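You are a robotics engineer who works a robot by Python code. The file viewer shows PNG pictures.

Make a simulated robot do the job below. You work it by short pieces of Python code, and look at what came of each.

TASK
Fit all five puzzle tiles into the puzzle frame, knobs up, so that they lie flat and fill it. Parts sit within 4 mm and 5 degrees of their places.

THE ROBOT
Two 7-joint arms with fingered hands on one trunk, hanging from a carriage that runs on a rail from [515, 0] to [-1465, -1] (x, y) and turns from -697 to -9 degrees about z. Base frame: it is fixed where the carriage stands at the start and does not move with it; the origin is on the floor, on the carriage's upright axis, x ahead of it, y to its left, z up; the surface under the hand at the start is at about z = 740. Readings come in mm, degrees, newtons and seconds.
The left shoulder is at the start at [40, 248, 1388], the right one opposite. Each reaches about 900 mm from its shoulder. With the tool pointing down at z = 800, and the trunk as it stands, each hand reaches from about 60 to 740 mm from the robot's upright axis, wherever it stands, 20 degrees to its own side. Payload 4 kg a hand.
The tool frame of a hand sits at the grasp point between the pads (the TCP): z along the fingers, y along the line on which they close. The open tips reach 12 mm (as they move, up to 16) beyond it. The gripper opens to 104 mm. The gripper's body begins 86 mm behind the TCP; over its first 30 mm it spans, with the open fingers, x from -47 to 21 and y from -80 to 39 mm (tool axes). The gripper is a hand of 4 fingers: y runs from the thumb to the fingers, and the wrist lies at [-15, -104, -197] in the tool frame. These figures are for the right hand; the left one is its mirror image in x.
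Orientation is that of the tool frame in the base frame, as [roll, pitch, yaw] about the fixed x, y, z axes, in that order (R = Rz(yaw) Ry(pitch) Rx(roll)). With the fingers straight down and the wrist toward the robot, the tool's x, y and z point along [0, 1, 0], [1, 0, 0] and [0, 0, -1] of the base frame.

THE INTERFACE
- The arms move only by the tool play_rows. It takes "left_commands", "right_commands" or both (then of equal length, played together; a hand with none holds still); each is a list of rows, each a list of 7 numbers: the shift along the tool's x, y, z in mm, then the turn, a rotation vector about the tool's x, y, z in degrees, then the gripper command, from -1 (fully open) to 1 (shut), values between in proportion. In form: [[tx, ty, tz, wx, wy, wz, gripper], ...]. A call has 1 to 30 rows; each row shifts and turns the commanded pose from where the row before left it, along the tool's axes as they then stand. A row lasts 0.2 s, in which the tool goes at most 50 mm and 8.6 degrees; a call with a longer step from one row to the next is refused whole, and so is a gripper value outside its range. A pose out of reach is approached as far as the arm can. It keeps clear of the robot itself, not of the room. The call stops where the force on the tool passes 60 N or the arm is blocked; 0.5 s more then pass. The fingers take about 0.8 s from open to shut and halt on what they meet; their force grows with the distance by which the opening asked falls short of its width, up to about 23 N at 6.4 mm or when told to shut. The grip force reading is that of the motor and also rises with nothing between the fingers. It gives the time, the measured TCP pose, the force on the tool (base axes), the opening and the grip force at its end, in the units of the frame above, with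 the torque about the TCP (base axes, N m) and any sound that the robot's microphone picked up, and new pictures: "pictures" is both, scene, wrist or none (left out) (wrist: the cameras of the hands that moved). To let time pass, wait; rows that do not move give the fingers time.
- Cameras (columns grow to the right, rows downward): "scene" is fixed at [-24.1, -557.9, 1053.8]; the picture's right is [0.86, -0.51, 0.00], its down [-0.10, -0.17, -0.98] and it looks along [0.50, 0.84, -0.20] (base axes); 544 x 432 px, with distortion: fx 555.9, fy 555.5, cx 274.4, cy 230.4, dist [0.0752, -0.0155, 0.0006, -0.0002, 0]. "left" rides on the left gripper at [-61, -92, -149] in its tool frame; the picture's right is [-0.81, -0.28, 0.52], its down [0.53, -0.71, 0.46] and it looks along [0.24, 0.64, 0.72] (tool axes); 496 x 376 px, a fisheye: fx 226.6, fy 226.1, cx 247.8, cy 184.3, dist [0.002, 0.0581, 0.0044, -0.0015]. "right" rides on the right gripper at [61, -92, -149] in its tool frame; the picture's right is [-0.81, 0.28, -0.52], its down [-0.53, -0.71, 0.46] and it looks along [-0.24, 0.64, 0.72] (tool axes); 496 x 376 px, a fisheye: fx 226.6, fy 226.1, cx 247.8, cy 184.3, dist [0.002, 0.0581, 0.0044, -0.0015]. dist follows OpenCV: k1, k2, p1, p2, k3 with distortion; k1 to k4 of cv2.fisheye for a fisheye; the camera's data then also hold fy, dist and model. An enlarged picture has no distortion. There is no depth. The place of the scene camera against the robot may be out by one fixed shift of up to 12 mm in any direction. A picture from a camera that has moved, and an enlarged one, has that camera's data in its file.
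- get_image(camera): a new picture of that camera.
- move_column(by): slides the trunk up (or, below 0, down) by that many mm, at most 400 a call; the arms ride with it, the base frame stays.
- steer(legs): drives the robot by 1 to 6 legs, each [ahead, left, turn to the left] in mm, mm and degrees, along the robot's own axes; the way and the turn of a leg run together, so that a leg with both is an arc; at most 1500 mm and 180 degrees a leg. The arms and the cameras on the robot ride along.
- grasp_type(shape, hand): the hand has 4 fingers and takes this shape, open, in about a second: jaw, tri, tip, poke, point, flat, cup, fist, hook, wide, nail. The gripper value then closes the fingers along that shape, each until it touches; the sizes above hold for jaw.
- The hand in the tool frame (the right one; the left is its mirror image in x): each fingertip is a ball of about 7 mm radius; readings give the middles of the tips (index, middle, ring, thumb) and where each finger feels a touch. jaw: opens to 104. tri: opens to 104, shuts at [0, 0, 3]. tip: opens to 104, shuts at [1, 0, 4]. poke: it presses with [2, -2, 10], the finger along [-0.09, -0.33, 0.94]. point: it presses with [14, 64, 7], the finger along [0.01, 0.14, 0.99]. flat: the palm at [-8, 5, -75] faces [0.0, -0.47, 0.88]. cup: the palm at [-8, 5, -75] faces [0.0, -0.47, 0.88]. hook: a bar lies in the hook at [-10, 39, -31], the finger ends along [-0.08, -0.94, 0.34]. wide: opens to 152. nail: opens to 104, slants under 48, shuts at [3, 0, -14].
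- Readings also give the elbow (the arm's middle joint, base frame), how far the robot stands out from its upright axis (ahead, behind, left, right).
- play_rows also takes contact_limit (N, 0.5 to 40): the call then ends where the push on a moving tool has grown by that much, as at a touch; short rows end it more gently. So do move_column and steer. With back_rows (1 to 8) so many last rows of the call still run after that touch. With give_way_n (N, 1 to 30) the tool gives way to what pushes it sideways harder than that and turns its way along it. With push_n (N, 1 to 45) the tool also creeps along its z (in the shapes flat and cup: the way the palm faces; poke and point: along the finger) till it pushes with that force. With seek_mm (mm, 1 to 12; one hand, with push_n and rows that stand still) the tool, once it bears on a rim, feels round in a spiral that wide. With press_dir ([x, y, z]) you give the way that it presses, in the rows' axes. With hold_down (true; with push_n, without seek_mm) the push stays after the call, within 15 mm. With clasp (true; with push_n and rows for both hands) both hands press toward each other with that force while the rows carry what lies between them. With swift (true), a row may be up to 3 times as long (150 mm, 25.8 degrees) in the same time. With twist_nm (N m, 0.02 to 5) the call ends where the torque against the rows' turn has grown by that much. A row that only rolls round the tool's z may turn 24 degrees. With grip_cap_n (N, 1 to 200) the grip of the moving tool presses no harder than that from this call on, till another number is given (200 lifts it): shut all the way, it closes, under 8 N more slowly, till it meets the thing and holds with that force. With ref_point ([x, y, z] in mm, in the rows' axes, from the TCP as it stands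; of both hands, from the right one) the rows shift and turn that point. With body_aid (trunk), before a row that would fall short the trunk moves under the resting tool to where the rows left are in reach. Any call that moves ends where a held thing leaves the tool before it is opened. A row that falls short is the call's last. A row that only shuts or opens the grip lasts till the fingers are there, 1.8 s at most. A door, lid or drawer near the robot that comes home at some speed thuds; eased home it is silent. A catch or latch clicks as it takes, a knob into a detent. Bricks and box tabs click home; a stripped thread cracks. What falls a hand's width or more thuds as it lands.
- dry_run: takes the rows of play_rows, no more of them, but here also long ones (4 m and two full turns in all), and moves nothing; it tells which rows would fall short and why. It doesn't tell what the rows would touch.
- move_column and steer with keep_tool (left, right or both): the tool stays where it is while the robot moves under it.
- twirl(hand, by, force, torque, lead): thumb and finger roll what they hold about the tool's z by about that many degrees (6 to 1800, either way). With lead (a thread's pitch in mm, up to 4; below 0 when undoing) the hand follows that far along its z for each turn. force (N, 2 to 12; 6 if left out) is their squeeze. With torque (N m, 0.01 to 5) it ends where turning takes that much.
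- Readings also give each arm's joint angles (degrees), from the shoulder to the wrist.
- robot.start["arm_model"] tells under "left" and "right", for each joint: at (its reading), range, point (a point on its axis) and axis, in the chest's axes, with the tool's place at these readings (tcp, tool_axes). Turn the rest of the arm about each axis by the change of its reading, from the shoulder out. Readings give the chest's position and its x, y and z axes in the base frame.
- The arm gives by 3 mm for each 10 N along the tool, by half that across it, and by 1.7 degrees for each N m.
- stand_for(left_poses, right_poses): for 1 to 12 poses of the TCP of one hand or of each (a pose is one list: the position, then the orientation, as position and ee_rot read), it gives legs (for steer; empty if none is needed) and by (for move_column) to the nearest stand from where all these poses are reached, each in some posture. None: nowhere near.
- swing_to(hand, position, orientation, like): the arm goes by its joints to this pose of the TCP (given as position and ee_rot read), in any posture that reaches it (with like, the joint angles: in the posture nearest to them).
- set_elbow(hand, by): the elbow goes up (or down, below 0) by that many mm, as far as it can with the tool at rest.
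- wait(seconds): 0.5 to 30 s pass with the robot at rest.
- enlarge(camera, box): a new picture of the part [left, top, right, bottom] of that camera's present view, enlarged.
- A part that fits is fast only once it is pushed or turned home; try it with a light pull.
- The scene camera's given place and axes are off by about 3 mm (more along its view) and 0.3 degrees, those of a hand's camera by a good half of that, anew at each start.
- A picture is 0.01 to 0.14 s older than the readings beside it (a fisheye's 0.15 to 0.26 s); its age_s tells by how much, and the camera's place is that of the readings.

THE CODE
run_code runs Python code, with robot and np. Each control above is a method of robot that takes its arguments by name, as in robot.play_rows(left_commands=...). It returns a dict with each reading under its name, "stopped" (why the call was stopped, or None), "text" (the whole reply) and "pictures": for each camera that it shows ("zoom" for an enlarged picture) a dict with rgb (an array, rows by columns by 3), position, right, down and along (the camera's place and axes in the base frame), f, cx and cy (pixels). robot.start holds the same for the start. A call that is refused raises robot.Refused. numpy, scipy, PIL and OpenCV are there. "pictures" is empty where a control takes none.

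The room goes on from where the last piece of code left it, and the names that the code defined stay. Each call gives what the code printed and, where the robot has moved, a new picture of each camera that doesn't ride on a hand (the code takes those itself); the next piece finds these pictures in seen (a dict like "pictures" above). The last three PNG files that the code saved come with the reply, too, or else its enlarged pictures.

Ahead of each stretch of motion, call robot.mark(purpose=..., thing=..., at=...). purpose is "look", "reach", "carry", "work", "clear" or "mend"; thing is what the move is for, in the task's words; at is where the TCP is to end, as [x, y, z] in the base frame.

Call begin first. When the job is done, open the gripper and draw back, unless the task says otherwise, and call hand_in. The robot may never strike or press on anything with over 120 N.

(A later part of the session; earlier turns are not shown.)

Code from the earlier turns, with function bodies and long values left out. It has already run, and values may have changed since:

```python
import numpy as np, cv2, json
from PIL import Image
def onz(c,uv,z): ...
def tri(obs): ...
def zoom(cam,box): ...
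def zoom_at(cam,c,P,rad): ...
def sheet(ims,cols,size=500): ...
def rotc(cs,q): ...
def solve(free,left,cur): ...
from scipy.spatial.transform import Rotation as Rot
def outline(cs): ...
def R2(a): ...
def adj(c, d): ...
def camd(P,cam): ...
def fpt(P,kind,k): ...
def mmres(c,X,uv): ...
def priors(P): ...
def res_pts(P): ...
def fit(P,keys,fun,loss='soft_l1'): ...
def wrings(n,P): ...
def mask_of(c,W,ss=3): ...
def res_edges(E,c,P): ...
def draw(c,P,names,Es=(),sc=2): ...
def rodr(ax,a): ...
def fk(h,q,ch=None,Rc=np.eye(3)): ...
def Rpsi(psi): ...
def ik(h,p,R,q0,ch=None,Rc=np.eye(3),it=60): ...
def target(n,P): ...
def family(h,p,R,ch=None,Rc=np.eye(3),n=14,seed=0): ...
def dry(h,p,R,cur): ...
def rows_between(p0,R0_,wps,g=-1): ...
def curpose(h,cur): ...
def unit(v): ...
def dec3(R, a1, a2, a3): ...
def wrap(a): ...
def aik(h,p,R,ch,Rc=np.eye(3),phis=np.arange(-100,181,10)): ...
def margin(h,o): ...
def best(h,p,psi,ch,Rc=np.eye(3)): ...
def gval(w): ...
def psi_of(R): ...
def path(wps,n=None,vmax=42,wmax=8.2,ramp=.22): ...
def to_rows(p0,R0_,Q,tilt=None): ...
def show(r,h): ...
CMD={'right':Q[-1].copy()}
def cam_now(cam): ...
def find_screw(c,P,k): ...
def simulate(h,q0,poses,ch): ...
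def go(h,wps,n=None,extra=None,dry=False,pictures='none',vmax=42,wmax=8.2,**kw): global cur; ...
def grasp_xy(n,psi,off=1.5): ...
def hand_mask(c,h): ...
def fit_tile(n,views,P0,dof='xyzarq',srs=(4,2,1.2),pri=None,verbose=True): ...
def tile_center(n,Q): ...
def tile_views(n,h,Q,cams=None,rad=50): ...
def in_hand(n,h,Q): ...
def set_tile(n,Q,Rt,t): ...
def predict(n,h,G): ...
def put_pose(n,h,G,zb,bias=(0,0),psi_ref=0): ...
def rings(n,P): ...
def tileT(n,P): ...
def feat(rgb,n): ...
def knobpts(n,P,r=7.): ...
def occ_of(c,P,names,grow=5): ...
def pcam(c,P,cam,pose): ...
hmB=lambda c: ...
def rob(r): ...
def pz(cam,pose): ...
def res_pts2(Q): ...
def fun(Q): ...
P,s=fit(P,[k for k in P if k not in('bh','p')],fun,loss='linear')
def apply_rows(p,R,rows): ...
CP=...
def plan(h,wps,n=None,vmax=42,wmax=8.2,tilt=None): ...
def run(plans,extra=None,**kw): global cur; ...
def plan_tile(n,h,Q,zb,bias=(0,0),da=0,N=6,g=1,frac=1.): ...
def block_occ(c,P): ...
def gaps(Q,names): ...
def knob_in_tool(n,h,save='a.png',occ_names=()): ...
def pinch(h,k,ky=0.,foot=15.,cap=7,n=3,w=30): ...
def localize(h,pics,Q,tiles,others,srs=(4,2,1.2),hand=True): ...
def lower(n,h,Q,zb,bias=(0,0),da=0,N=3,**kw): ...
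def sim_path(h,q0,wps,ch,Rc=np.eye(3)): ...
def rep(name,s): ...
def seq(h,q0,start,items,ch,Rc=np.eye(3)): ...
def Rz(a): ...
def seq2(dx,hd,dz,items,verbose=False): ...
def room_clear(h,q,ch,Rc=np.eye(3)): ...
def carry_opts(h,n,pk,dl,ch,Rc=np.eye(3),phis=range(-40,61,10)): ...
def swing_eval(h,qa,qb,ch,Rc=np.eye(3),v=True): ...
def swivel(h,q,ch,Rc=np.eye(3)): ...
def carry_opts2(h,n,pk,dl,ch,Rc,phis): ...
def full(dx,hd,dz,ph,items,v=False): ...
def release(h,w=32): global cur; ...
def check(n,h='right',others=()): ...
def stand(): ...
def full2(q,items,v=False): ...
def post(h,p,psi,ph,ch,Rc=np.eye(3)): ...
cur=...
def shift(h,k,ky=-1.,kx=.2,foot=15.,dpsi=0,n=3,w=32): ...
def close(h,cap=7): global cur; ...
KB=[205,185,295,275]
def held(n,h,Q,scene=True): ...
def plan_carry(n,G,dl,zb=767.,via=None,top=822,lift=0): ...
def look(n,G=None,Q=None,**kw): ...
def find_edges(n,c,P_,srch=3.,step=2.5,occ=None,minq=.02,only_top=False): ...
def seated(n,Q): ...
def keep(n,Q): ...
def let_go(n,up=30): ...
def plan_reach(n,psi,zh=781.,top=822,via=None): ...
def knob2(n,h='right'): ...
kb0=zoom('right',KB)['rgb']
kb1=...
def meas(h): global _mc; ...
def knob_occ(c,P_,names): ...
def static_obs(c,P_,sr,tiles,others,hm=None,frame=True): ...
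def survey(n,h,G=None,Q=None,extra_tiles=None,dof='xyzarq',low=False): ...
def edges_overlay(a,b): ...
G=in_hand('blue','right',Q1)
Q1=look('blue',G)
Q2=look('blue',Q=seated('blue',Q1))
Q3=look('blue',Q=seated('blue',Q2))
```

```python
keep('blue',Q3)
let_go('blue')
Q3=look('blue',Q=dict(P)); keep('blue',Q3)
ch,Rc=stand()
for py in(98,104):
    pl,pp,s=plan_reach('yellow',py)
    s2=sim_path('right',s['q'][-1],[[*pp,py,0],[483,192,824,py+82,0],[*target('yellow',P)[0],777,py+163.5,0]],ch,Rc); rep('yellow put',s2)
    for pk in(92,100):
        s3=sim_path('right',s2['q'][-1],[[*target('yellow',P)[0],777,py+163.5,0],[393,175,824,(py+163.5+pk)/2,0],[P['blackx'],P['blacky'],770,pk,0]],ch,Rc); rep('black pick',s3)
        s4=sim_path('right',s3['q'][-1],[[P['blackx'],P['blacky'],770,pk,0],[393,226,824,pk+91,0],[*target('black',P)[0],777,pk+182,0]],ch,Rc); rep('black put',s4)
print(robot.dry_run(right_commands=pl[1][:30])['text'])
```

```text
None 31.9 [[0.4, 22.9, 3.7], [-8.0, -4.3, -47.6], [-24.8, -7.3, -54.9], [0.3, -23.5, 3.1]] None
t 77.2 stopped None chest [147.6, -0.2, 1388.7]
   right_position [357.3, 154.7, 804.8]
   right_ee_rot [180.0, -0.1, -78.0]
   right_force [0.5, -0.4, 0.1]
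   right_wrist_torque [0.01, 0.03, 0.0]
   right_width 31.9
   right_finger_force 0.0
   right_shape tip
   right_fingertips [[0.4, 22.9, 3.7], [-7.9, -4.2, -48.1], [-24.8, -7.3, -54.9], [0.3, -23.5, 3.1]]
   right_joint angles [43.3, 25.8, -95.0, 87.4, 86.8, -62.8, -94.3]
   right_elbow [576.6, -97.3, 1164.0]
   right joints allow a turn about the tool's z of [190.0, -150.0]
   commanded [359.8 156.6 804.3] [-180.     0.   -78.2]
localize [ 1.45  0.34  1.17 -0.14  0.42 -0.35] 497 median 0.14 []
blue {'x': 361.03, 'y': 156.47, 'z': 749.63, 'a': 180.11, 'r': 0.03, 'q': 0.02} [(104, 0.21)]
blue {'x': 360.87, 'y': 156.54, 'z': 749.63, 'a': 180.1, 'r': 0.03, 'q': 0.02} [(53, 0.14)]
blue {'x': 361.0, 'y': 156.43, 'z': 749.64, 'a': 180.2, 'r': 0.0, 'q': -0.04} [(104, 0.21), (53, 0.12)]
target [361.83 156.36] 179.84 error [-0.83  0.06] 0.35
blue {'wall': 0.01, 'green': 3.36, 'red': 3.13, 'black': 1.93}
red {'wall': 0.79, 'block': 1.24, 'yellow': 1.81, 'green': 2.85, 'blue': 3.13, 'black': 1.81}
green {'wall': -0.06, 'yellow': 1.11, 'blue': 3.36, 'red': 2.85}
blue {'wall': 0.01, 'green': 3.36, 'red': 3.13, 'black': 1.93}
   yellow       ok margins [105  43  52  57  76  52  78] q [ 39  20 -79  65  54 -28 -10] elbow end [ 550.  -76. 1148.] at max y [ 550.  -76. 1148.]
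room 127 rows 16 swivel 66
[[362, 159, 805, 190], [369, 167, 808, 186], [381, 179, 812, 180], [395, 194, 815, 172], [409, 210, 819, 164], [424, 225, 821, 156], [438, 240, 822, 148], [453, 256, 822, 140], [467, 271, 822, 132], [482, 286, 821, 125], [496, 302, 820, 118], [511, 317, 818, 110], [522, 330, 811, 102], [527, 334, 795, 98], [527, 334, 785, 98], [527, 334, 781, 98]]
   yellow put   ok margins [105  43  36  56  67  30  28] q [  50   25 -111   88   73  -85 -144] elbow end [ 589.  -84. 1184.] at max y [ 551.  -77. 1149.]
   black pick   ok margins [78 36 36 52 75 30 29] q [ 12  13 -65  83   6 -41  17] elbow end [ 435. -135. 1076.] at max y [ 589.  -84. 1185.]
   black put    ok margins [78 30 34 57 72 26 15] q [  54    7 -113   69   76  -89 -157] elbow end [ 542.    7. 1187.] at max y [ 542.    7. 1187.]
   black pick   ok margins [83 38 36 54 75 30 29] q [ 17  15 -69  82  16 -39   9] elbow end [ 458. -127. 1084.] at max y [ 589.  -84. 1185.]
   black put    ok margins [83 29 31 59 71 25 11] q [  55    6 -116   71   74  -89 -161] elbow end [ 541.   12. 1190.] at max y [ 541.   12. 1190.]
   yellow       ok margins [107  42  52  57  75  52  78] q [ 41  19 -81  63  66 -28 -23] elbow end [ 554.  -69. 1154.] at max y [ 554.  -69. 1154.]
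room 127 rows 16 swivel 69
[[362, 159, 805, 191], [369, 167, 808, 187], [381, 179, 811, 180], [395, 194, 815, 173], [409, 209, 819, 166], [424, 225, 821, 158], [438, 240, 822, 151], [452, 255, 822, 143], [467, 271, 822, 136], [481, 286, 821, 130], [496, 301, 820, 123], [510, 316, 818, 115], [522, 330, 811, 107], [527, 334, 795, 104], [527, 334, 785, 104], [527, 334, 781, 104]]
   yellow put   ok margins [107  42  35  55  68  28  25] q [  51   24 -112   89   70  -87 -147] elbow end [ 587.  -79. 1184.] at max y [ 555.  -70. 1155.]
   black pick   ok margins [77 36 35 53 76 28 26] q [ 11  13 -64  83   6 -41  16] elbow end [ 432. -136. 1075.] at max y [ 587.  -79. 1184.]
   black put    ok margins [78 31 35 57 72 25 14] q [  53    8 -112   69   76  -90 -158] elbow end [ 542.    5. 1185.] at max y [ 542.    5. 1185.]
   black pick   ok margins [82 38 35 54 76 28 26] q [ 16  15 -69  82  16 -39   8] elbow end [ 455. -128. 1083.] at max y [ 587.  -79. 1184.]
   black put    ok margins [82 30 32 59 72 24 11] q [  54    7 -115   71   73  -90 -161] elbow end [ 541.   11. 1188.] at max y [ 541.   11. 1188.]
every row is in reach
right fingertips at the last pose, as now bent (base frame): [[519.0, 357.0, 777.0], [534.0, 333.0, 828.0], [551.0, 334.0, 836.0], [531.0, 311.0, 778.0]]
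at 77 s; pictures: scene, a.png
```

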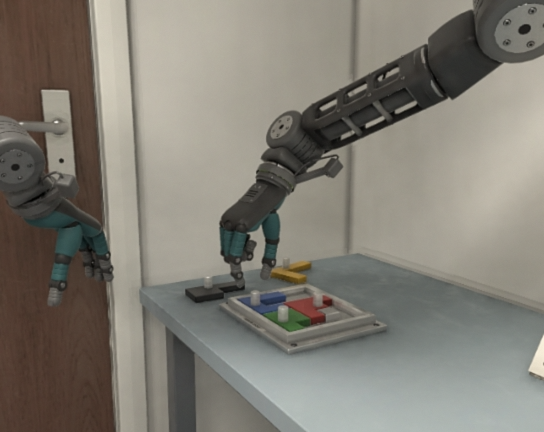

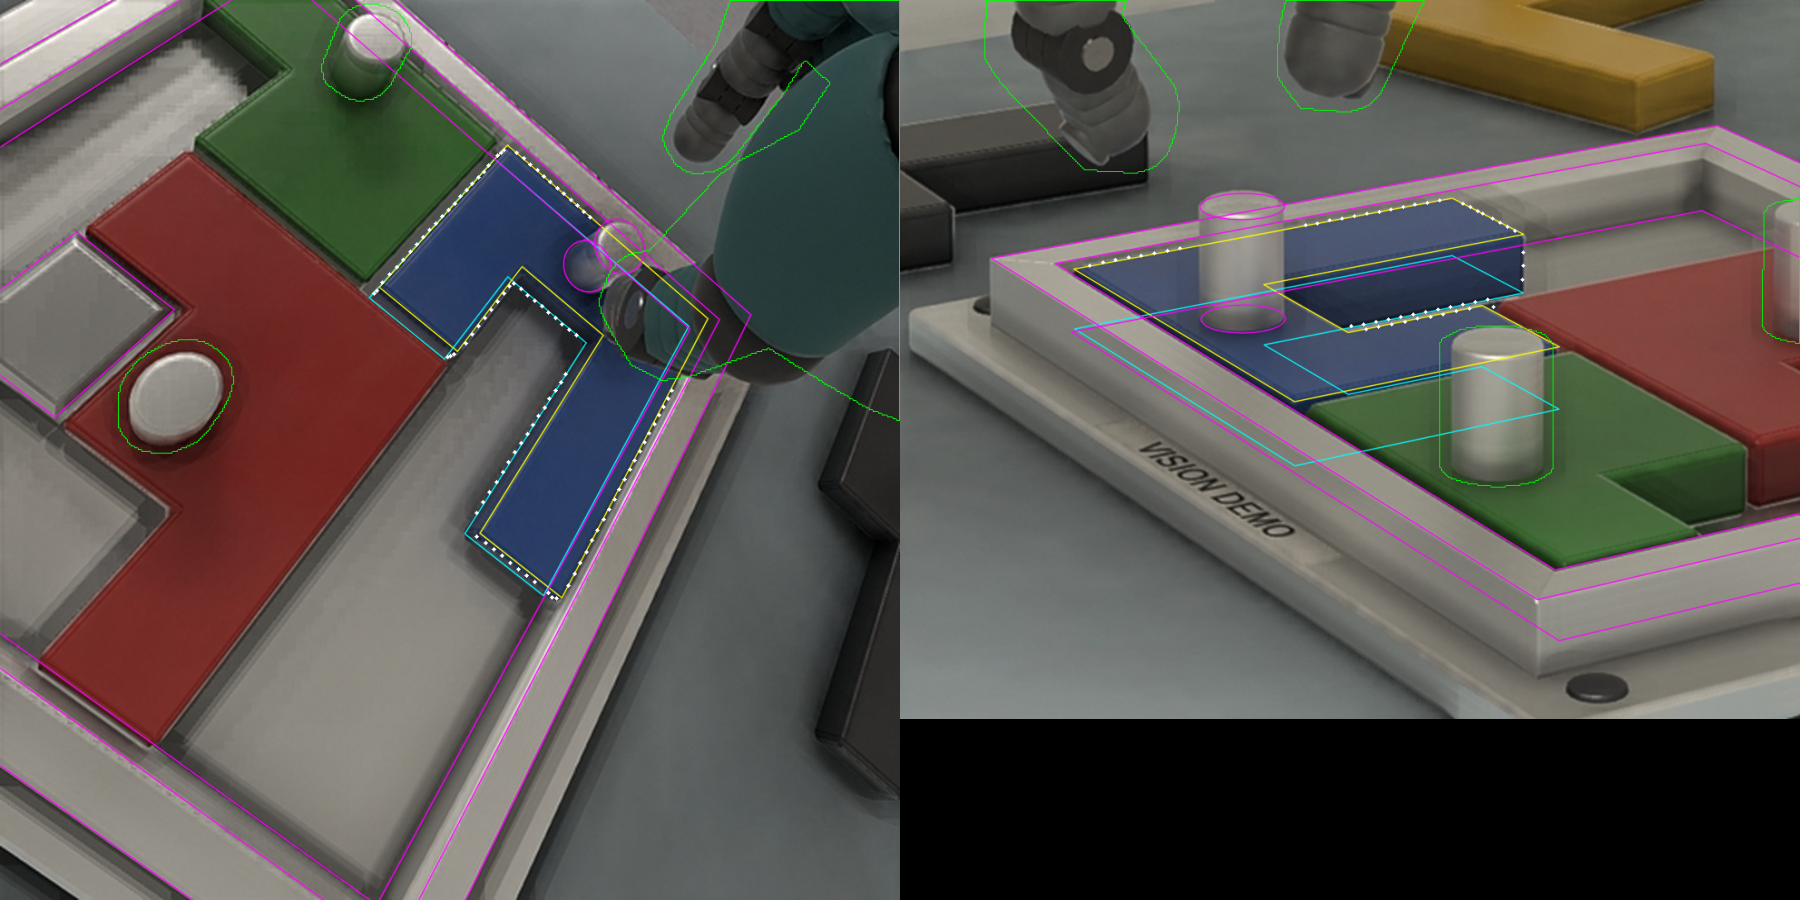

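```python
robot.mark(purpose='reach',thing='yellow puzzle tile',at=[P['yellowx'],P['yellowy'],768.])
run({'right':pl})
k,Q=knob2('yellow')
if np.linalg.norm(k[:2])<7:
    shift('right',k,kx=.7,ky=-2.3,foot=14.5,n=3)
    k,Q=knob2('yellow')
```

```text
t 80.7 stopped None chest [147.6, -0.2, 1388.6]
   right_position [523.3, 335.6, 779.5]
   right_ee_rot [-179.9, 0.0, -165.7]
   right_force [0.5, 0.3, 0.0]
   right_wrist_torque [0.01, -0.01, 0.02]
   right_width 31.9
   right_finger_force 0.0
   right_shape tip
   right_fingertips [[0.4, 22.9, 3.7], [-7.9, -4.2, -48.1], [-24.8, -7.3, -54.9], [0.3, -23.5, 3.1]]
   right_joint angles [41.6, 19.1, -81.8, 62.8, 66.0, -27.4, -22.9]
   right_elbow [556.5, -67.0, 1153.4]
   right joints allow a turn about the tool's z of [0.0, -50.0]
   commanded [526.7 334.3 781. ] [ 180.    0. -166.]
yellow {'x': 524.75, 'y': 328.4, 'z': 741.54, 'a': 16.37, 'r': 0.0, 'q': 0.0} [(92, 0.18)]
knob foot in tool [ 0.23 -5.7  27.56]
   with height from the readings [ 0.24 -5.71 27.53]
t 81.6 stopped None chest [147.6, -0.1, 1388.6]
   right_position [525.9, 330.0, 768.0]
   right_ee_rot [-179.9, 0.1, -165.7]
   right_force [0.7, 0.4, 0.8]
   right_wrist_torque [0.01, 0.01, -0.04]
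   right_width 31.9
   right_finger_force 0.1
   right_shape tip
   right_fingertips [[0.4, 22.9, 3.7], [-7.9, -4.2, -48.1], [-24.8, -7.3, -54.9], [0.3, -23.5, 3.1]]
   right_joint angles [40.7, 18.2, -81.7, 60.3, 68.1, -26.1, -26.1]
   right_elbow [548.1, -69.6, 1151.2]
   right joints allow a turn about the tool's z of [0.0, 0.0]
   commanded [528.  331.1 768. ] [ 180.   -0. -166.]
yellow {'x': 526.82, 'y': 329.85, 'z': 741.1, 'a': 16.37, 'r': 0.0, 'q': 0.0} [(80, 0.14)]
knob foot in tool [-0.41 -2.79 15.88]
   with height from the readings [-0.24 -3.04 15.41]
at 82 s; pictures: scene, a.png
```

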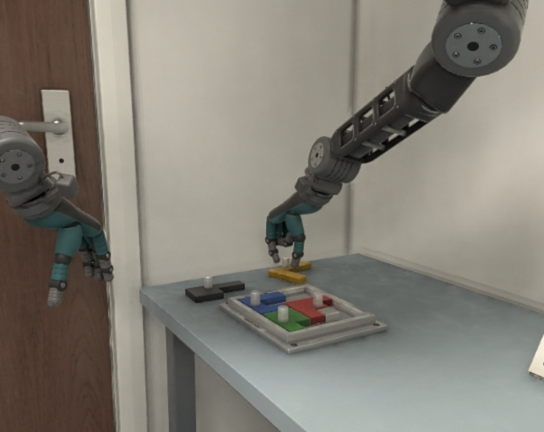

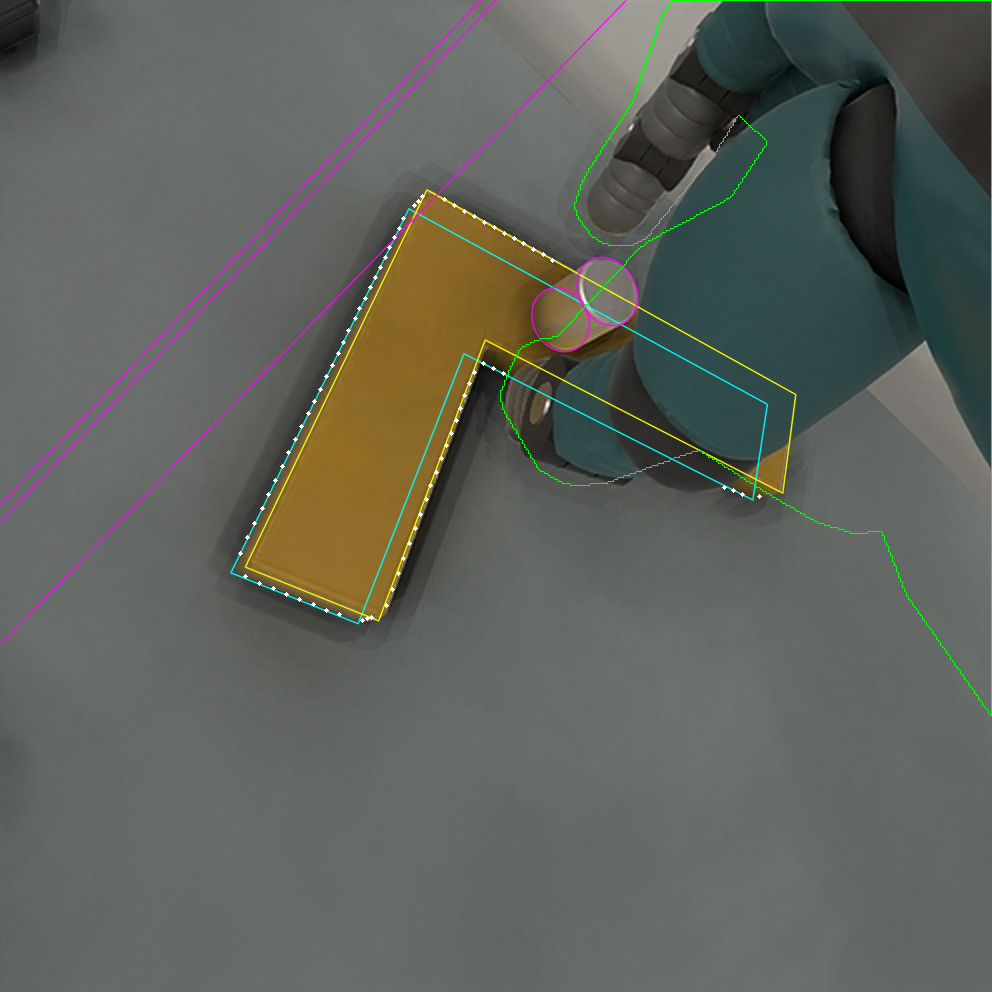

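```python
shift('right',k,kx=.8,ky=k[1],foot=14.8,n=2,w=24)
k,Q=knob2('yellow')
def grab_and_lift(n,Q,d):
    global G,Q1,kb0,kb1
    close('right')
    kb0=zoom('right',KB)['rgb']; Q0,_=held(n,'right',Q); G=in_hand(n,'right',Q0)
    tc=cur.get('right_touch')
    if tc and tc[0] and tc[3] and abs(tc[0][0]-tc[3][0])<3:
        robot.mark(purpose='carry',thing=n+' puzzle tile',at=[*map(float,target(n,P)[0]),775.])
        p,R=CP['right']
        run({'right':plan('right',[[p[0]+d[0],p[1]+d[1],p[2]+26,CMD['right'][3],1]],n=4)})
        kb1=zoom('right',KB)['rgb']; Q1,ims=held(n,'right',predict(n,'right',G)); G=in_hand(n,'right',Q1)
        Image.fromarray(sheet([kb0,kb1,ims[0]],3,640)).save('a.png'); return True
if abs(k[0]-.8)<.9 and grab_and_lift('yellow',Q,(-1,-3)):
    pl,pp=plan_carry('yellow',G,163.5,top=825); print(robot.dry_run(right_commands=pl[1][:30])['text'])
```

```text
t 82.6 stopped None chest [147.6, -0.2, 1388.6]
   right_position [528.6, 331.9, 768.3]
   right_ee_rot [-179.9, 0.1, -165.7]
   right_force [-0.7, 0.0, 0.5]
   right_wrist_torque [-0.01, 0.0, -0.02]
   right_width 25.2
   right_finger_force 0.1
   right_shape tip
   right_fingertips [[0.3, 18.0, 3.9], [-7.9, -4.2, -48.1], [-24.8, -7.3, -54.9], [-0.2, -19.4, 2.7]]
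   right_joint angles [40.8, 18.2, -81.7, 60.0, 68.5, -26.1, -26.6]
   right_elbow [547.7, -65.7, 1149.5]
   right joints allow a turn about the tool's z of [0.0, 0.0]
   commanded [529.  331.4 767.4] [ 180.    0. -166.]
yellow {'x': 526.1, 'y': 329.83, 'z': 741.94, 'a': 16.48, 'r': 0.0, 'q': 0.0} [(76, 0.15)]
knob foot in tool [ 1.47 -1.96 14.13]
   with height from the readings [ 1.34 -1.76 14.49]
t 83.8 stopped None chest [147.6, -0.2, 1388.5]
   right_position [528.7, 331.5, 767.9]
   right_ee_rot [-179.9, 0.1, -165.7]
   right_force [-0.4, 0.1, 0.8]
   right_mean force [-0.3, 0.15, 0.07]
   right_wrist_torque [0.0, 0.0, 0.0]
   right_width 11.2
   right_finger_force 6.7
   right_shape tip
   right_fingertips [[1.1, 11.4, 3.3], [-8.0, -4.0, -50.2], [-25.0, -6.8, -58.3], [0.0, -12.6, 3.3]]
   right_touch [[0.5, 6.1, 4.3], None, None, [-0.2, -6.8, 2.8]]
   right_joint angles [40.8, 18.2, -81.7, 60.0, 68.6, -26.1, -26.6]
   right_elbow [547.7, -65.7, 1149.5]
   right joints allow a turn about the tool's z of [0.0, 0.0]
yellow {'x': 526.61, 'y': 328.9, 'z': 741.71, 'a': 15.97, 'r': -2.21, 'q': -0.12} [(91, 0.07)]
knob at pinch [ 1.21 -2.53  3.3 ] tilt about tool x,y [2.23 0.04] bottom 25.05
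t 85.0 stopped None chest [147.6, -0.2, 1388.6]
   right_position [525.8, 328.4, 795.7]
   right_ee_rot [-179.9, 0.1, -165.7]
   right_force [-0.2, -0.1, -1.5]
   right_wrist_torque [-0.03, 0.0, 0.02]
   right_width 10.6
   right_finger_force 7.3
   right_shape tip
   right_fingertips [[1.1, 11.4, 3.3], [-7.9, -3.1, -58.1], [-25.6, -4.6, -66.0], [0.0, -12.6, 3.3]]
   right_touch [[-0.6, 5.9, 4.6], None, None, [0.3, -7.1, 2.6]]
   right_joint angles [41.7, 21.8, -81.1, 67.6, 63.1, -29.0, -19.6]
   right_elbow [564.8, -78.1, 1158.0]
   right joints allow a turn about the tool's z of [110.0, -60.0]
   commanded [528.  328.4 793.4] [ 180.    0. -166.]
yellow {'x': 525.95, 'y': 328.18, 'z': 769.16, 'a': 16.65, 'r': -2.41, 'q': -1.57} [(77, 0.1)]
knob at pinch [ 1.03 -1.06  3.3 ] tilt about tool x,y [ 2.48 -1.37] bottom 25.76
   yellow       ok margins [108  45  35  48  67  25  27] q [  52   26 -112   92   71  -88 -145] elbow end [ 594.  -84. 1191.] at max y [ 563.  -80. 1159.]
room 106 rows 23
[[527, 326, 794, 105], [525, 319, 797, 110], [521, 307, 801, 117], [517, 293, 806, 125], [512, 279, 810, 134], [508, 264, 814, 142], [503, 250, 818, 150], [498, 236, 821, 159], [494, 221, 823, 167], [489, 206, 824, 176], [484, 192, 825, 184], [479, 177, 825, 193], [474, 161, 825, 201], [469, 145, 825, 210], [464, 129, 825, 218], [459, 113, 825, 227], [454, 98, 825, 235], [450, 83, 824, 243], [445, 70, 824, 252], [441, 58, 820, 260], [439, 51, 806, 266], [439, 50, 796, 267], [439, 50, 793, 267]]
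least room to a knob [(7.1, 'red', 792), (7.1, 'red', 796), (8.2, 'red', 805), (11.9, 'green', 805)]
every row is in reach
right fingertips at the last pose, as now bent (base frame): [[439.0, 39.0, 789.0], [431.0, 53.0, 851.0], [414.0, 55.0, 859.0], [439.0, 63.0, 790.0]]
at 85 s; pictures: scene, a.png
```

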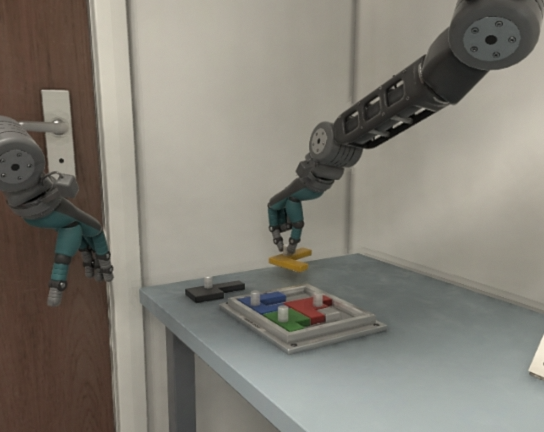

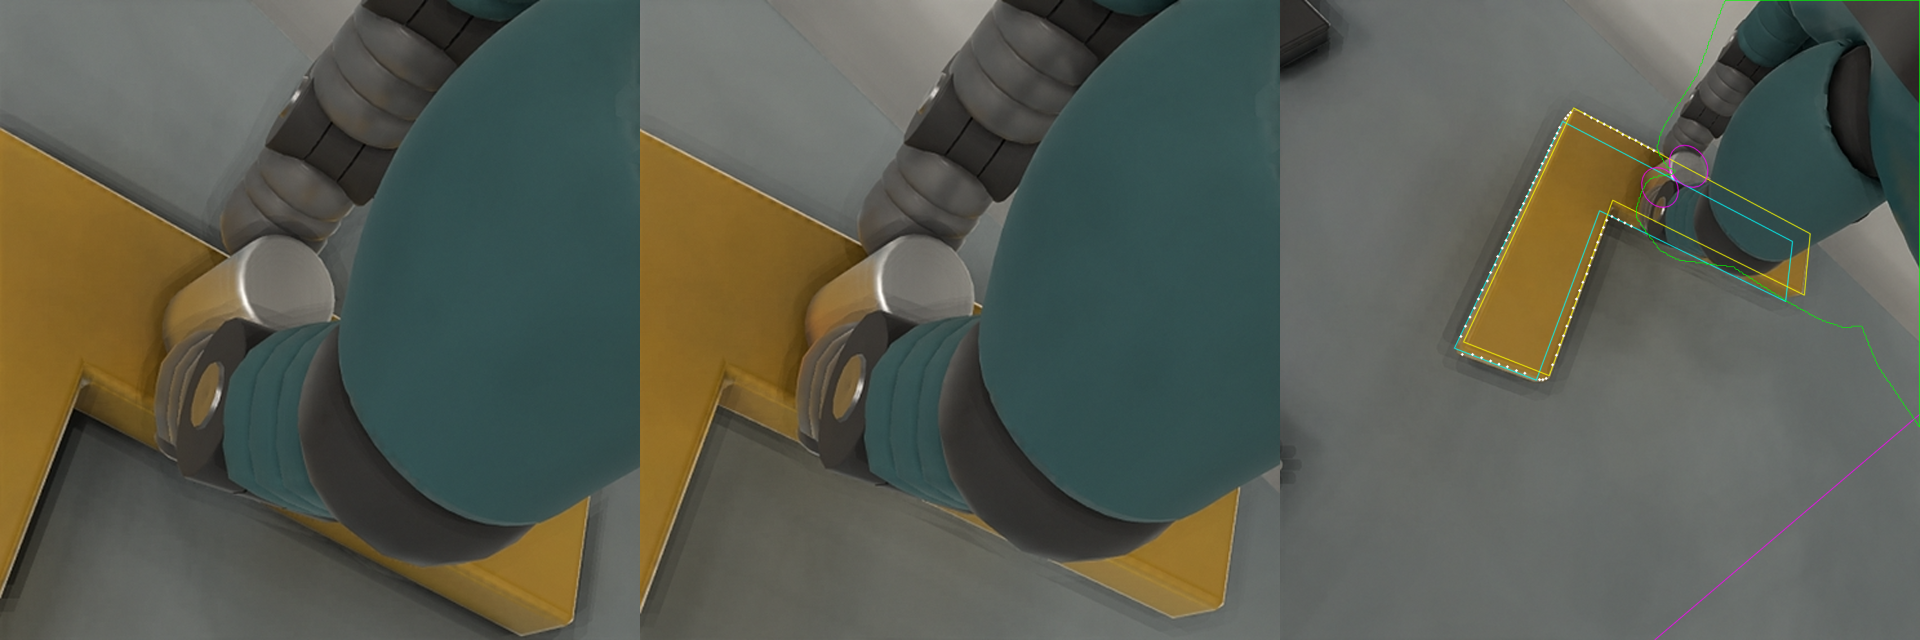

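```python
_put_pose=put_pose; HB=np.array([2.,-2.5])
def put_pose(n,h,G,zb,bias=(0,0),psi_ref=0): return _put_pose(n,h,G,zb,HB,psi_ref)
pl,pp=plan_carry('yellow',G,163.5,top=826,zb=770)
t=robot.dry_run(right_commands=pl[1])['text']
if 'every row is in reach' in t:
    run({'right':pl})
    Q1=look('yellow',G); held('yellow','right',Q1)
```

```text
yellow       ok margins [108  45  35  48  67  25  27] q [  52   26 -112   93   71  -88 -145] elbow end [ 596.  -87. 1192.] at max y [ 563.  -80. 1159.]
room 105 rows 23
[[527, 326, 794, 105], [525, 319, 797, 110], [521, 307, 801, 117], [517, 293, 806, 125], [513, 278, 811, 134], [508, 264, 815, 142], [504, 250, 818, 150], [499, 235, 821, 159], [495, 220, 824, 167], [490, 206, 825, 176], [485, 191, 826, 184], [481, 176, 826, 193], [476, 160, 826, 201], [471, 144, 826, 209], [466, 128, 826, 218], [461, 112, 826, 226], [456, 96, 826, 235], [452, 82, 825, 243], [447, 68, 825, 252], [444, 56, 822, 260], [441, 48, 809, 266], [441, 48, 799, 267], [441, 48, 796, 267]]
least room to a knob [(9.0, 'red', 795), (9.0, 'red', 799), (10.1, 'red', 808), (14.6, 'green', 821)]
t 89.9 stopped None chest [147.6, -0.2, 1388.6]
   right_position [440.0, 47.5, 795.4]
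   right_ee_rot [179.7, 0.0, -2.4]
   right_force [0.0, -0.1, -1.7]
   right_wrist_torque [0.0, -0.01, -0.04]
   right_width 8.6
   right_finger_force 6.7
   right_shape tip
   right_fingertips [[0.2, 11.7, 4.1], [-8.2, -3.1, -59.0], [-25.6, -4.6, -66.0], [1.1, -11.8, 2.6]]
   right_touch [[0.1, 6.9, 4.6], None, None, [0.2, -6.7, 3.5]]
   right_joint angles [52.0, 26.2, -112.2, 93.2, 70.8, -88.6, -145.3]
   right_elbow [593.4, -87.3, 1190.4]
   right joints allow a turn about the tool's z of [270.0, -70.0]
   commanded [441.   47.6 795.8] [-180.    -0.    -2.6]
localize [ 2.32 -0.01 -0.36 -0.12  0.2  -0.15] 339 median 0.15 []
yellow {'x': 437.64, 'y': 47.92, 'z': 769.52, 'a': -183.44, 'r': 0.28, 'q': -1.8} [(90, 0.12)]
yellow {'x': 437.78, 'y': 47.86, 'z': 769.52, 'a': -183.4, 'r': 0.28, 'q': -1.8} [(88, 0.09)]
yellow {'x': 437.69, 'y': 47.91, 'z': 769.51, 'a': -183.4, 'r': 0.27, 'q': -1.82} [(90, 0.13), (88, 0.11)]
target [439.55  52.15] 179.84 error [-1.86 -4.24] -3.24
yellow {'wall': -5.31, 'block': 0.64, 'green': -0.24, 'red': 2.18}
red {'wall': 0.79, 'block': 1.24, 'yellow': 2.18, 'green': 2.85, 'blue': 3.12, 'black': 1.81}
green {'wall': -0.06, 'yellow': -0.24, 'blue': 3.36, 'red': 2.85}
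blue {'wall': 0.02, 'green': 3.36, 'red': 3.12, 'black': 1.93}
yellow {'x': 439.8, 'y': 47.1, 'z': 766.12, 'a': -183.44, 'r': -0.07, 'q': -1.16} [(91, 0.1)]
knob at pinch [-0.77  0.39  3.35] tilt about tool x,y [ 0.39 -1.27] bottom 30.03
at 90 s; pictures: scene, a.png
```

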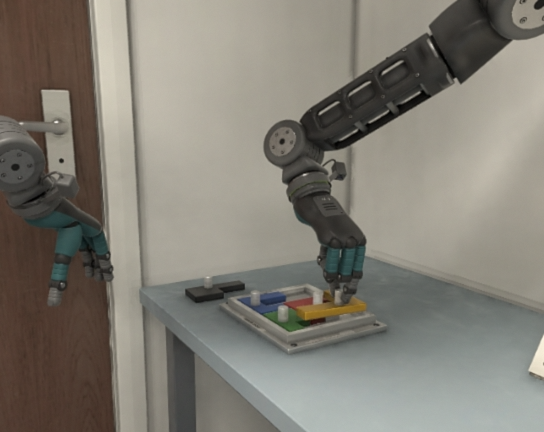

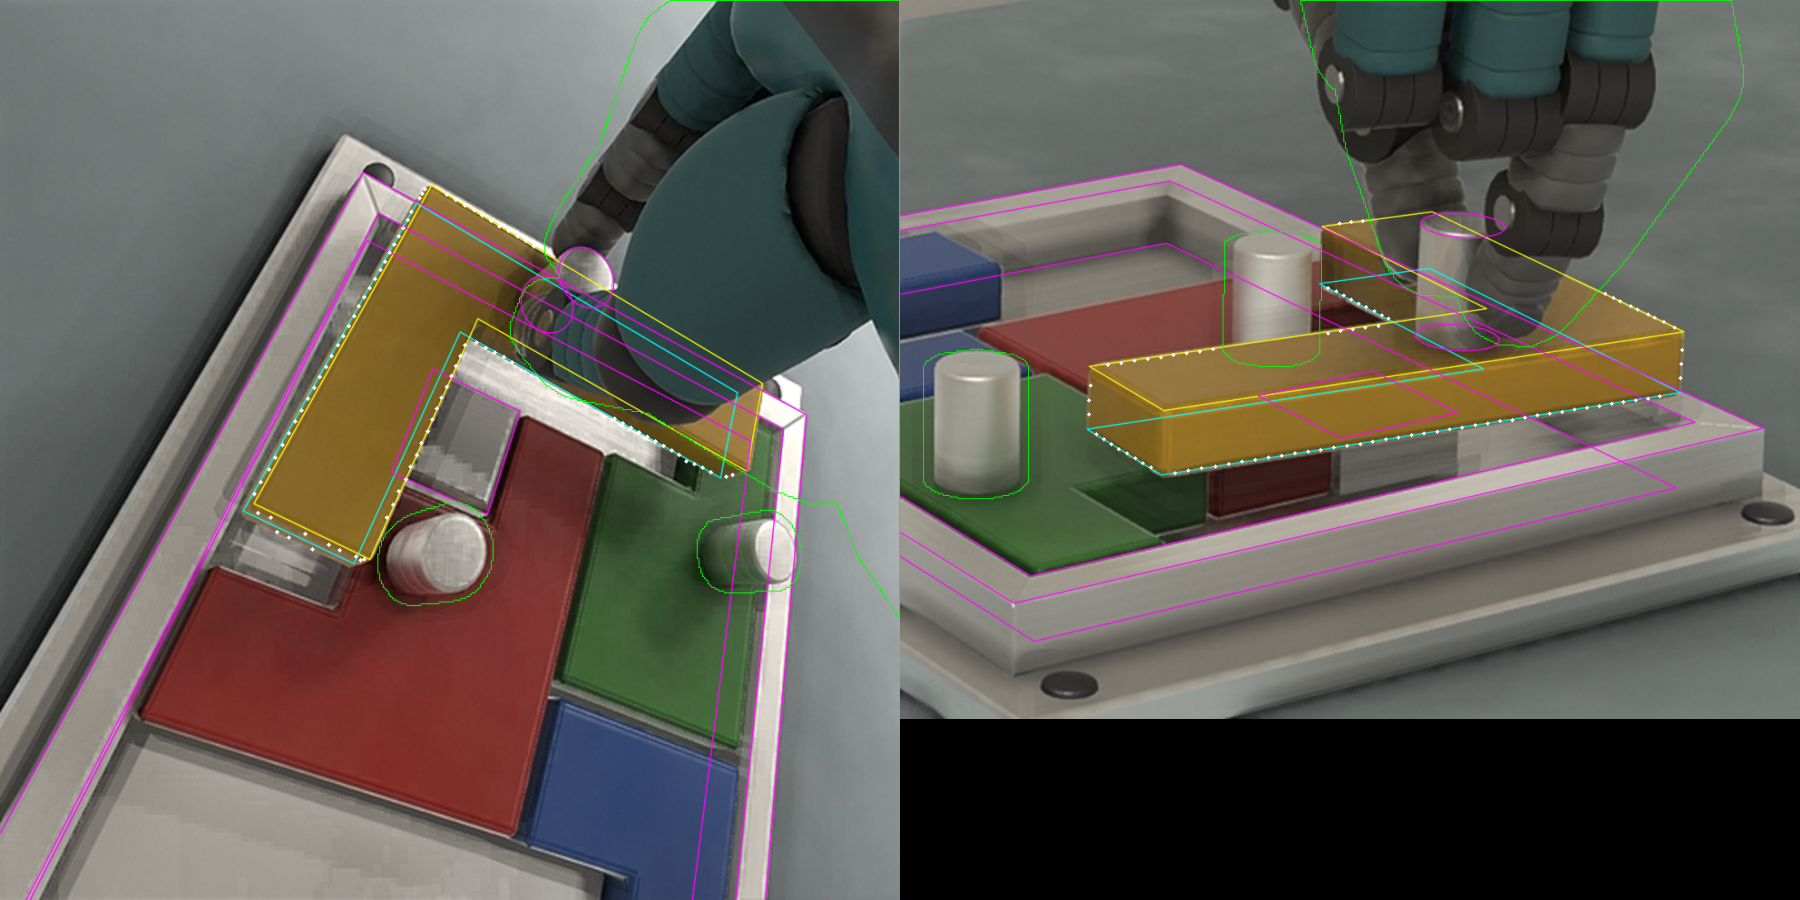

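```python
G=in_hand('yellow','right',Q1)
run({'right':plan_tile('yellow','right',Q1,763.3,bias=(0,-.5),N=4)})
Q1=look('yellow',G)
```

```text
t 91.2 stopped None chest [147.6, -0.2, 1388.6]
   right_position [442.3, 51.7, 791.1]
   right_ee_rot [-179.7, -1.6, 0.7]
   right_force [-0.7, 0.4, -1.2]
   right_wrist_torque [-0.04, 0.03, -0.03]
   right_width 8.7
   right_finger_force 6.9
   right_shape tip
   right_fingertips [[0.2, 11.7, 4.1], [-8.2, -3.1, -59.0], [-25.6, -4.6, -66.0], [1.1, -11.8, 2.6]]
   right_touch [[-0.2, 7.1, 4.4], None, None, [0.1, -6.7, 3.0]]
   right_joint angles [52.0, 24.7, -113.5, 92.5, 68.4, -88.8, -145.7]
   right_elbow [591.0, -76.9, 1189.4]
   right joints allow a turn about the tool's z of [260.0, -70.0]
   commanded [442.7  51.5 789.6] [-179.8   -1.8    0.6]
localize [ 1.59  0.8   0.29 -0.18  0.15 -0.14] 330 median 0.15 []
yellow {'x': 439.14, 'y': 52.78, 'z': 763.71, 'a': 181.03, 'r': -0.2, 'q': -0.65} [(85, 0.17)]
yellow {'x': 439.94, 'y': 52.59, 'z': 763.71, 'a': 181.12, 'r': -0.2, 'q': -0.65} [(84, 0.12)]
yellow {'x': 439.37, 'y': 52.74, 'z': 763.69, 'a': 181.16, 'r': -0.13, 'q': -0.63} [(83, 0.24), (83, 0.08)]
target [439.55  52.15] 179.84 error [-0.18  0.59] 1.32
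yellow {'wall': 0.23, 'block': 0.62, 'green': 1.45, 'red': 0.16}
red {'wall': 0.79, 'block': 1.24, 'yellow': 0.16, 'green': 2.85, 'blue': 3.12, 'black': 1.81}
green {'wall': -0.06, 'yellow': 1.45, 'blue': 3.36, 'red': 2.85}
blue {'wall': 0.02, 'green': 3.36, 'red': 3.12, 'black': 1.93}
at 91 s; pictures: scene, a.png
```

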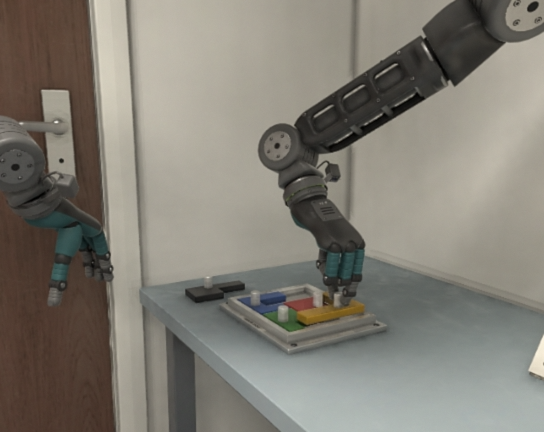

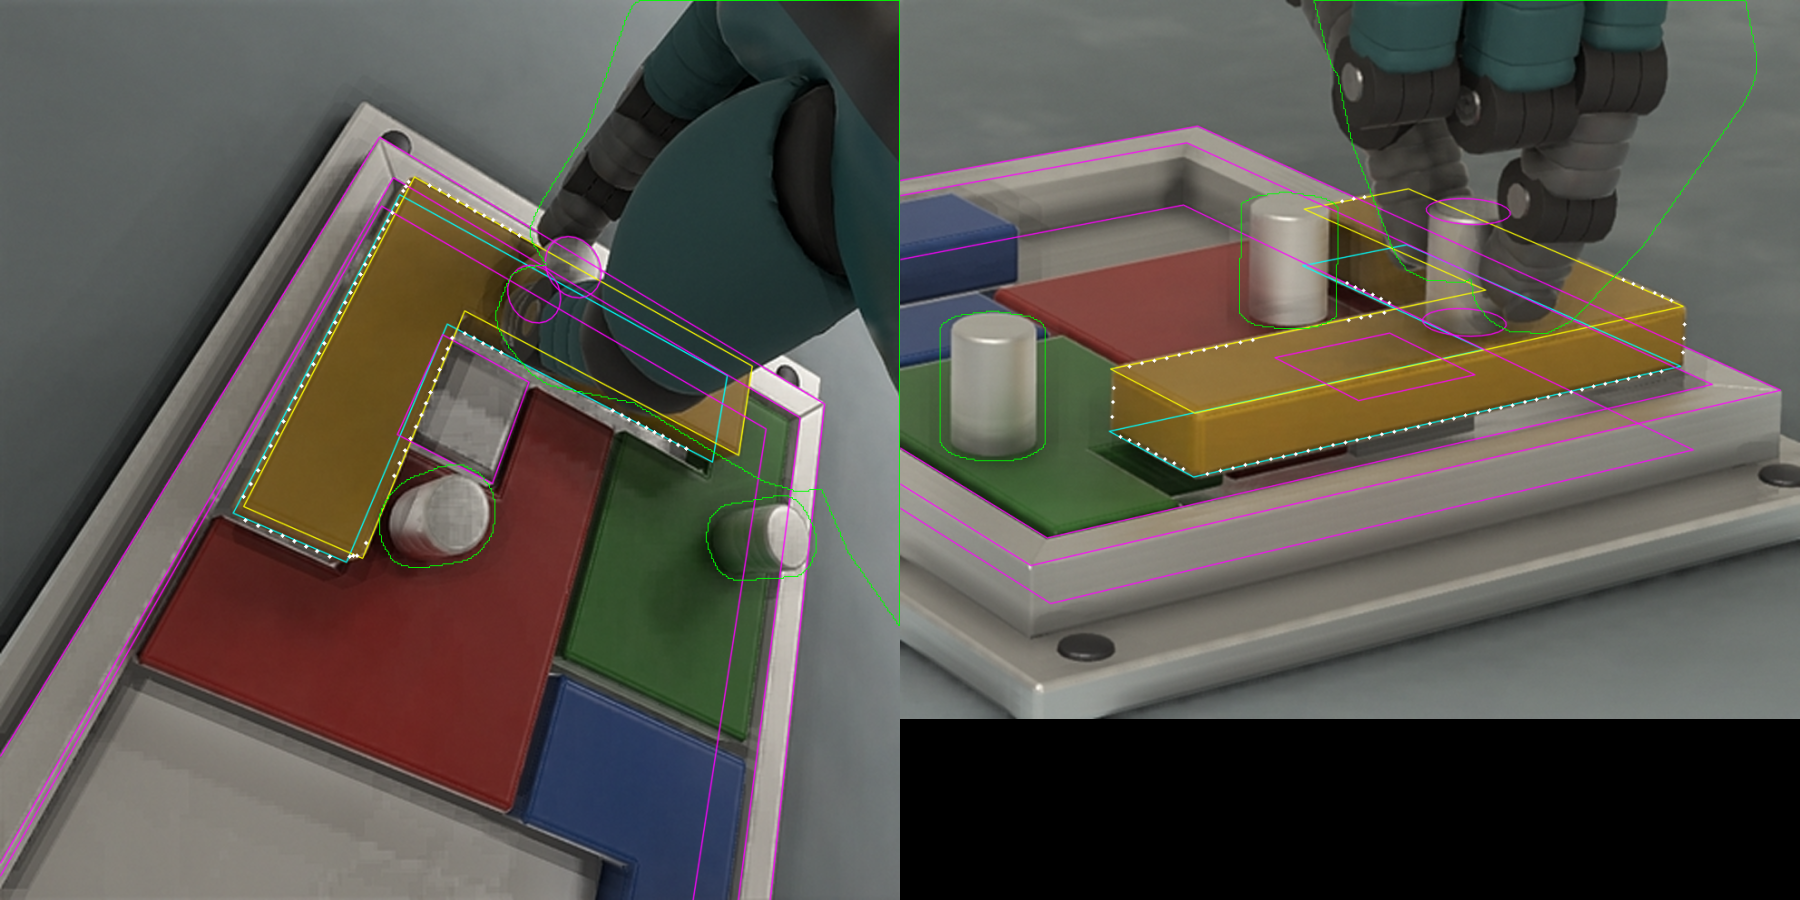

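```python
G=in_hand('yellow','right',Q1)
run({'right':plan_tile('yellow','right',Q1,762.,bias=(.1,-.3),da=.15,N=2)})
Q1=look('yellow',G)
```

```text
t 92.1 stopped None chest [147.6, -0.2, 1388.6]
   right_position [443.5, 48.6, 787.7]
   right_ee_rot [-179.5, -2.4, -0.1]
   right_force [1.0, 0.1, -1.6]
   right_wrist_torque [-0.02, -0.01, -0.03]
   right_width 8.7
   right_finger_force 6.9
   right_shape tip
   right_fingertips [[0.2, 11.7, 4.1], [-8.2, -3.1, -59.0], [-25.6, -4.6, -66.0], [1.1, -11.8, 2.6]]
   right_touch [[0.2, 6.9, 4.6], None, None, [0.2, -7.2, 3.0]]
   right_joint angles [51.7, 24.6, -113.6, 92.3, 68.0, -88.7, -144.6]
   right_elbow [592.0, -78.9, 1189.0]
   right joints allow a turn about the tool's z of [250.0, -70.0]
   commanded [442.9  50.6 788. ] [-179.9   -2.4   -0.5]
localize [ 1.15  2.74 -0.61  0.04  0.18 -0.18] 355 median 0.18 []
yellow {'x': 439.19, 'y': 51.7, 'z': 761.13, 'a': -179.22, 'r': -0.35, 'q': 0.26} [(85, 0.12)]
yellow {'x': 440.14, 'y': 51.51, 'z': 761.13, 'a': -179.37, 'r': -0.35, 'q': 0.26} [(69, 0.12)]
yellow {'x': 439.51, 'y': 51.66, 'z': 761.11, 'a': -179.08, 'r': -0.27, 'q': 0.29} [(83, 0.26), (70, 0.15)]
target [439.55  52.15] 179.84 error [-0.04 -0.49] 1.08
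yellow {'wall': -0.56, 'block': 1.06, 'green': 2.29, 'red': 0.73}
red {'wall': 0.79, 'block': 1.24, 'yellow': 0.73, 'green': 2.85, 'blue': 3.12, 'black': 1.81}
green {'wall': -0.06, 'yellow': 2.29, 'blue': 3.36, 'red': 2.85}
blue {'wall': 0.02, 'green': 3.36, 'red': 3.12, 'black': 1.93}
at 92 s; pictures: scene, a.png
```

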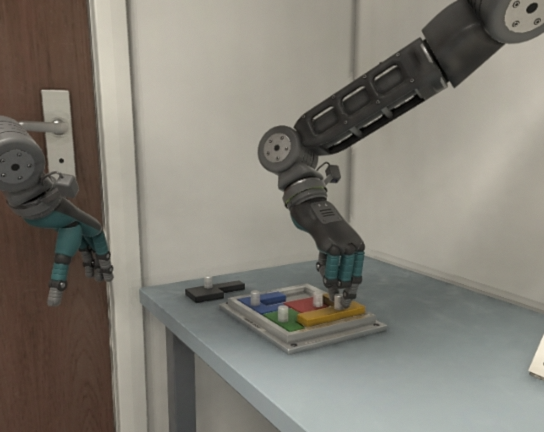

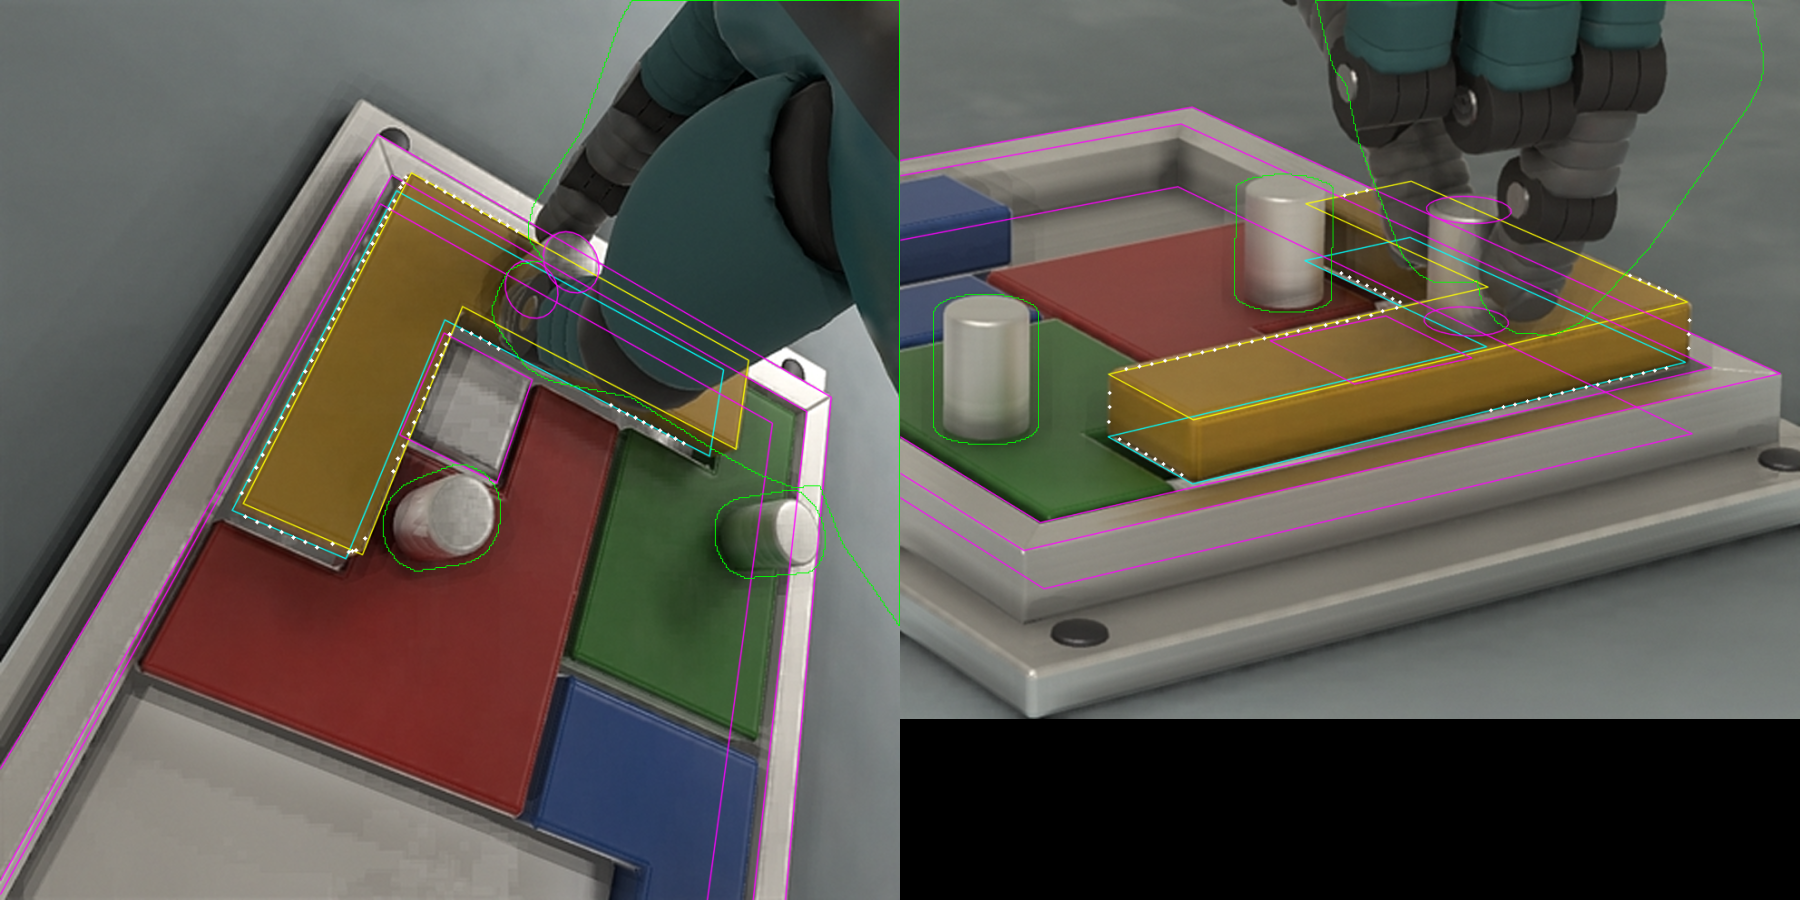

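```python
def insert(n,Q,bias=(0,0),da=0,zb=748.6,first=.4,**kw):
    h='right'; xy,a=target(n,P); p,R=CP[h]; d=xy+bias-[Q[n+'x'],Q[n+'y']]; dpsi=float(wrap(a+da-Q[n+'a'])); dz=zb-Q[n+'z']
    ps=CMD[h][3]+float(wrap(psi_of(R)-CMD[h][3])); t0=np.degrees(Rot.from_matrix(R@Rpsi(ps).T).as_rotvec())
    zs=[-first,-first-1.2,-first-3.2,dz*.55,dz*.8,dz*.95,dz]
    Qp=np.array([[*(p[:2]+d),p[2]+z,ps+dpsi,1] for z in zs])
    run({h:(Qp,to_rows(p,R,Qp,[t0]*len(zs)))},**kw)
insert('yellow',Q1,bias=(.1,-.25),da=.15,contact_limit=4)
Q2=look('yellow',Q=seated('yellow',Q1))
```

```text
t 93.8 stopped None chest [147.6, -0.1, 1388.6]
   right_position [442.3, 50.3, 776.8]
   right_ee_rot [-179.5, -2.3, -1.1]
   right_force [-0.1, -0.9, -2.0]
   right_wrist_torque [-0.04, 0.01, -0.01]
   right_width 11.0
   right_finger_force 7.3
   right_shape tip
   right_fingertips [[0.9, 11.3, 4.2], [-8.2, -3.1, -59.0], [-25.6, -4.6, -66.0], [-0.1, -13.0, 3.9]]
   right_touch [[0.4, 7.7, 4.6], None, None, [0.1, -7.2, 2.5]]
   right_joint angles [50.5, 23.9, -113.5, 89.7, 67.9, -87.5, -145.0]
   right_elbow [584.0, -79.0, 1183.2]
   right joints allow a turn about the tool's z of [240.0, -70.0]
   commanded [443.   50.8 775.5] [-179.8   -2.4   -1.4]
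localize [ 2.19  0.6  -0.56 -0.11  0.37 -0.16] 263 median 0.1 []
yellow {'x': 439.34, 'y': 51.23, 'z': 749.84, 'a': 180.63, 'r': 3.14, 'q': -0.48} [(69, 0.15)]
yellow {'x': 439.49, 'y': 52.61, 'z': 749.84, 'a': 181.47, 'r': 3.14, 'q': -0.48} [(24, 0.09)]
yellow {'x': 439.36, 'y': 52.07, 'z': 749.78, 'a': 180.67, 'r': 3.41, 'q': -0.52} [(73, 0.13), (25, 0.07)]
target [439.55  52.15] 179.84 error [-0.18 -0.08] 0.83
yellow {'wall': -0.49, 'block': 0.93, 'green': 2.05, 'red': 0.69}
red {'wall': 0.79, 'block': 1.24, 'yellow': 0.69, 'green': 2.85, 'blue': 3.12, 'black': 1.81}
green {'wall': -0.06, 'yellow': 2.05, 'blue': 3.36, 'red': 2.85}
blue {'wall': 0.02, 'green': 3.36, 'red': 3.12, 'black': 1.93}
at 94 s; pictures: scene, a.png
```

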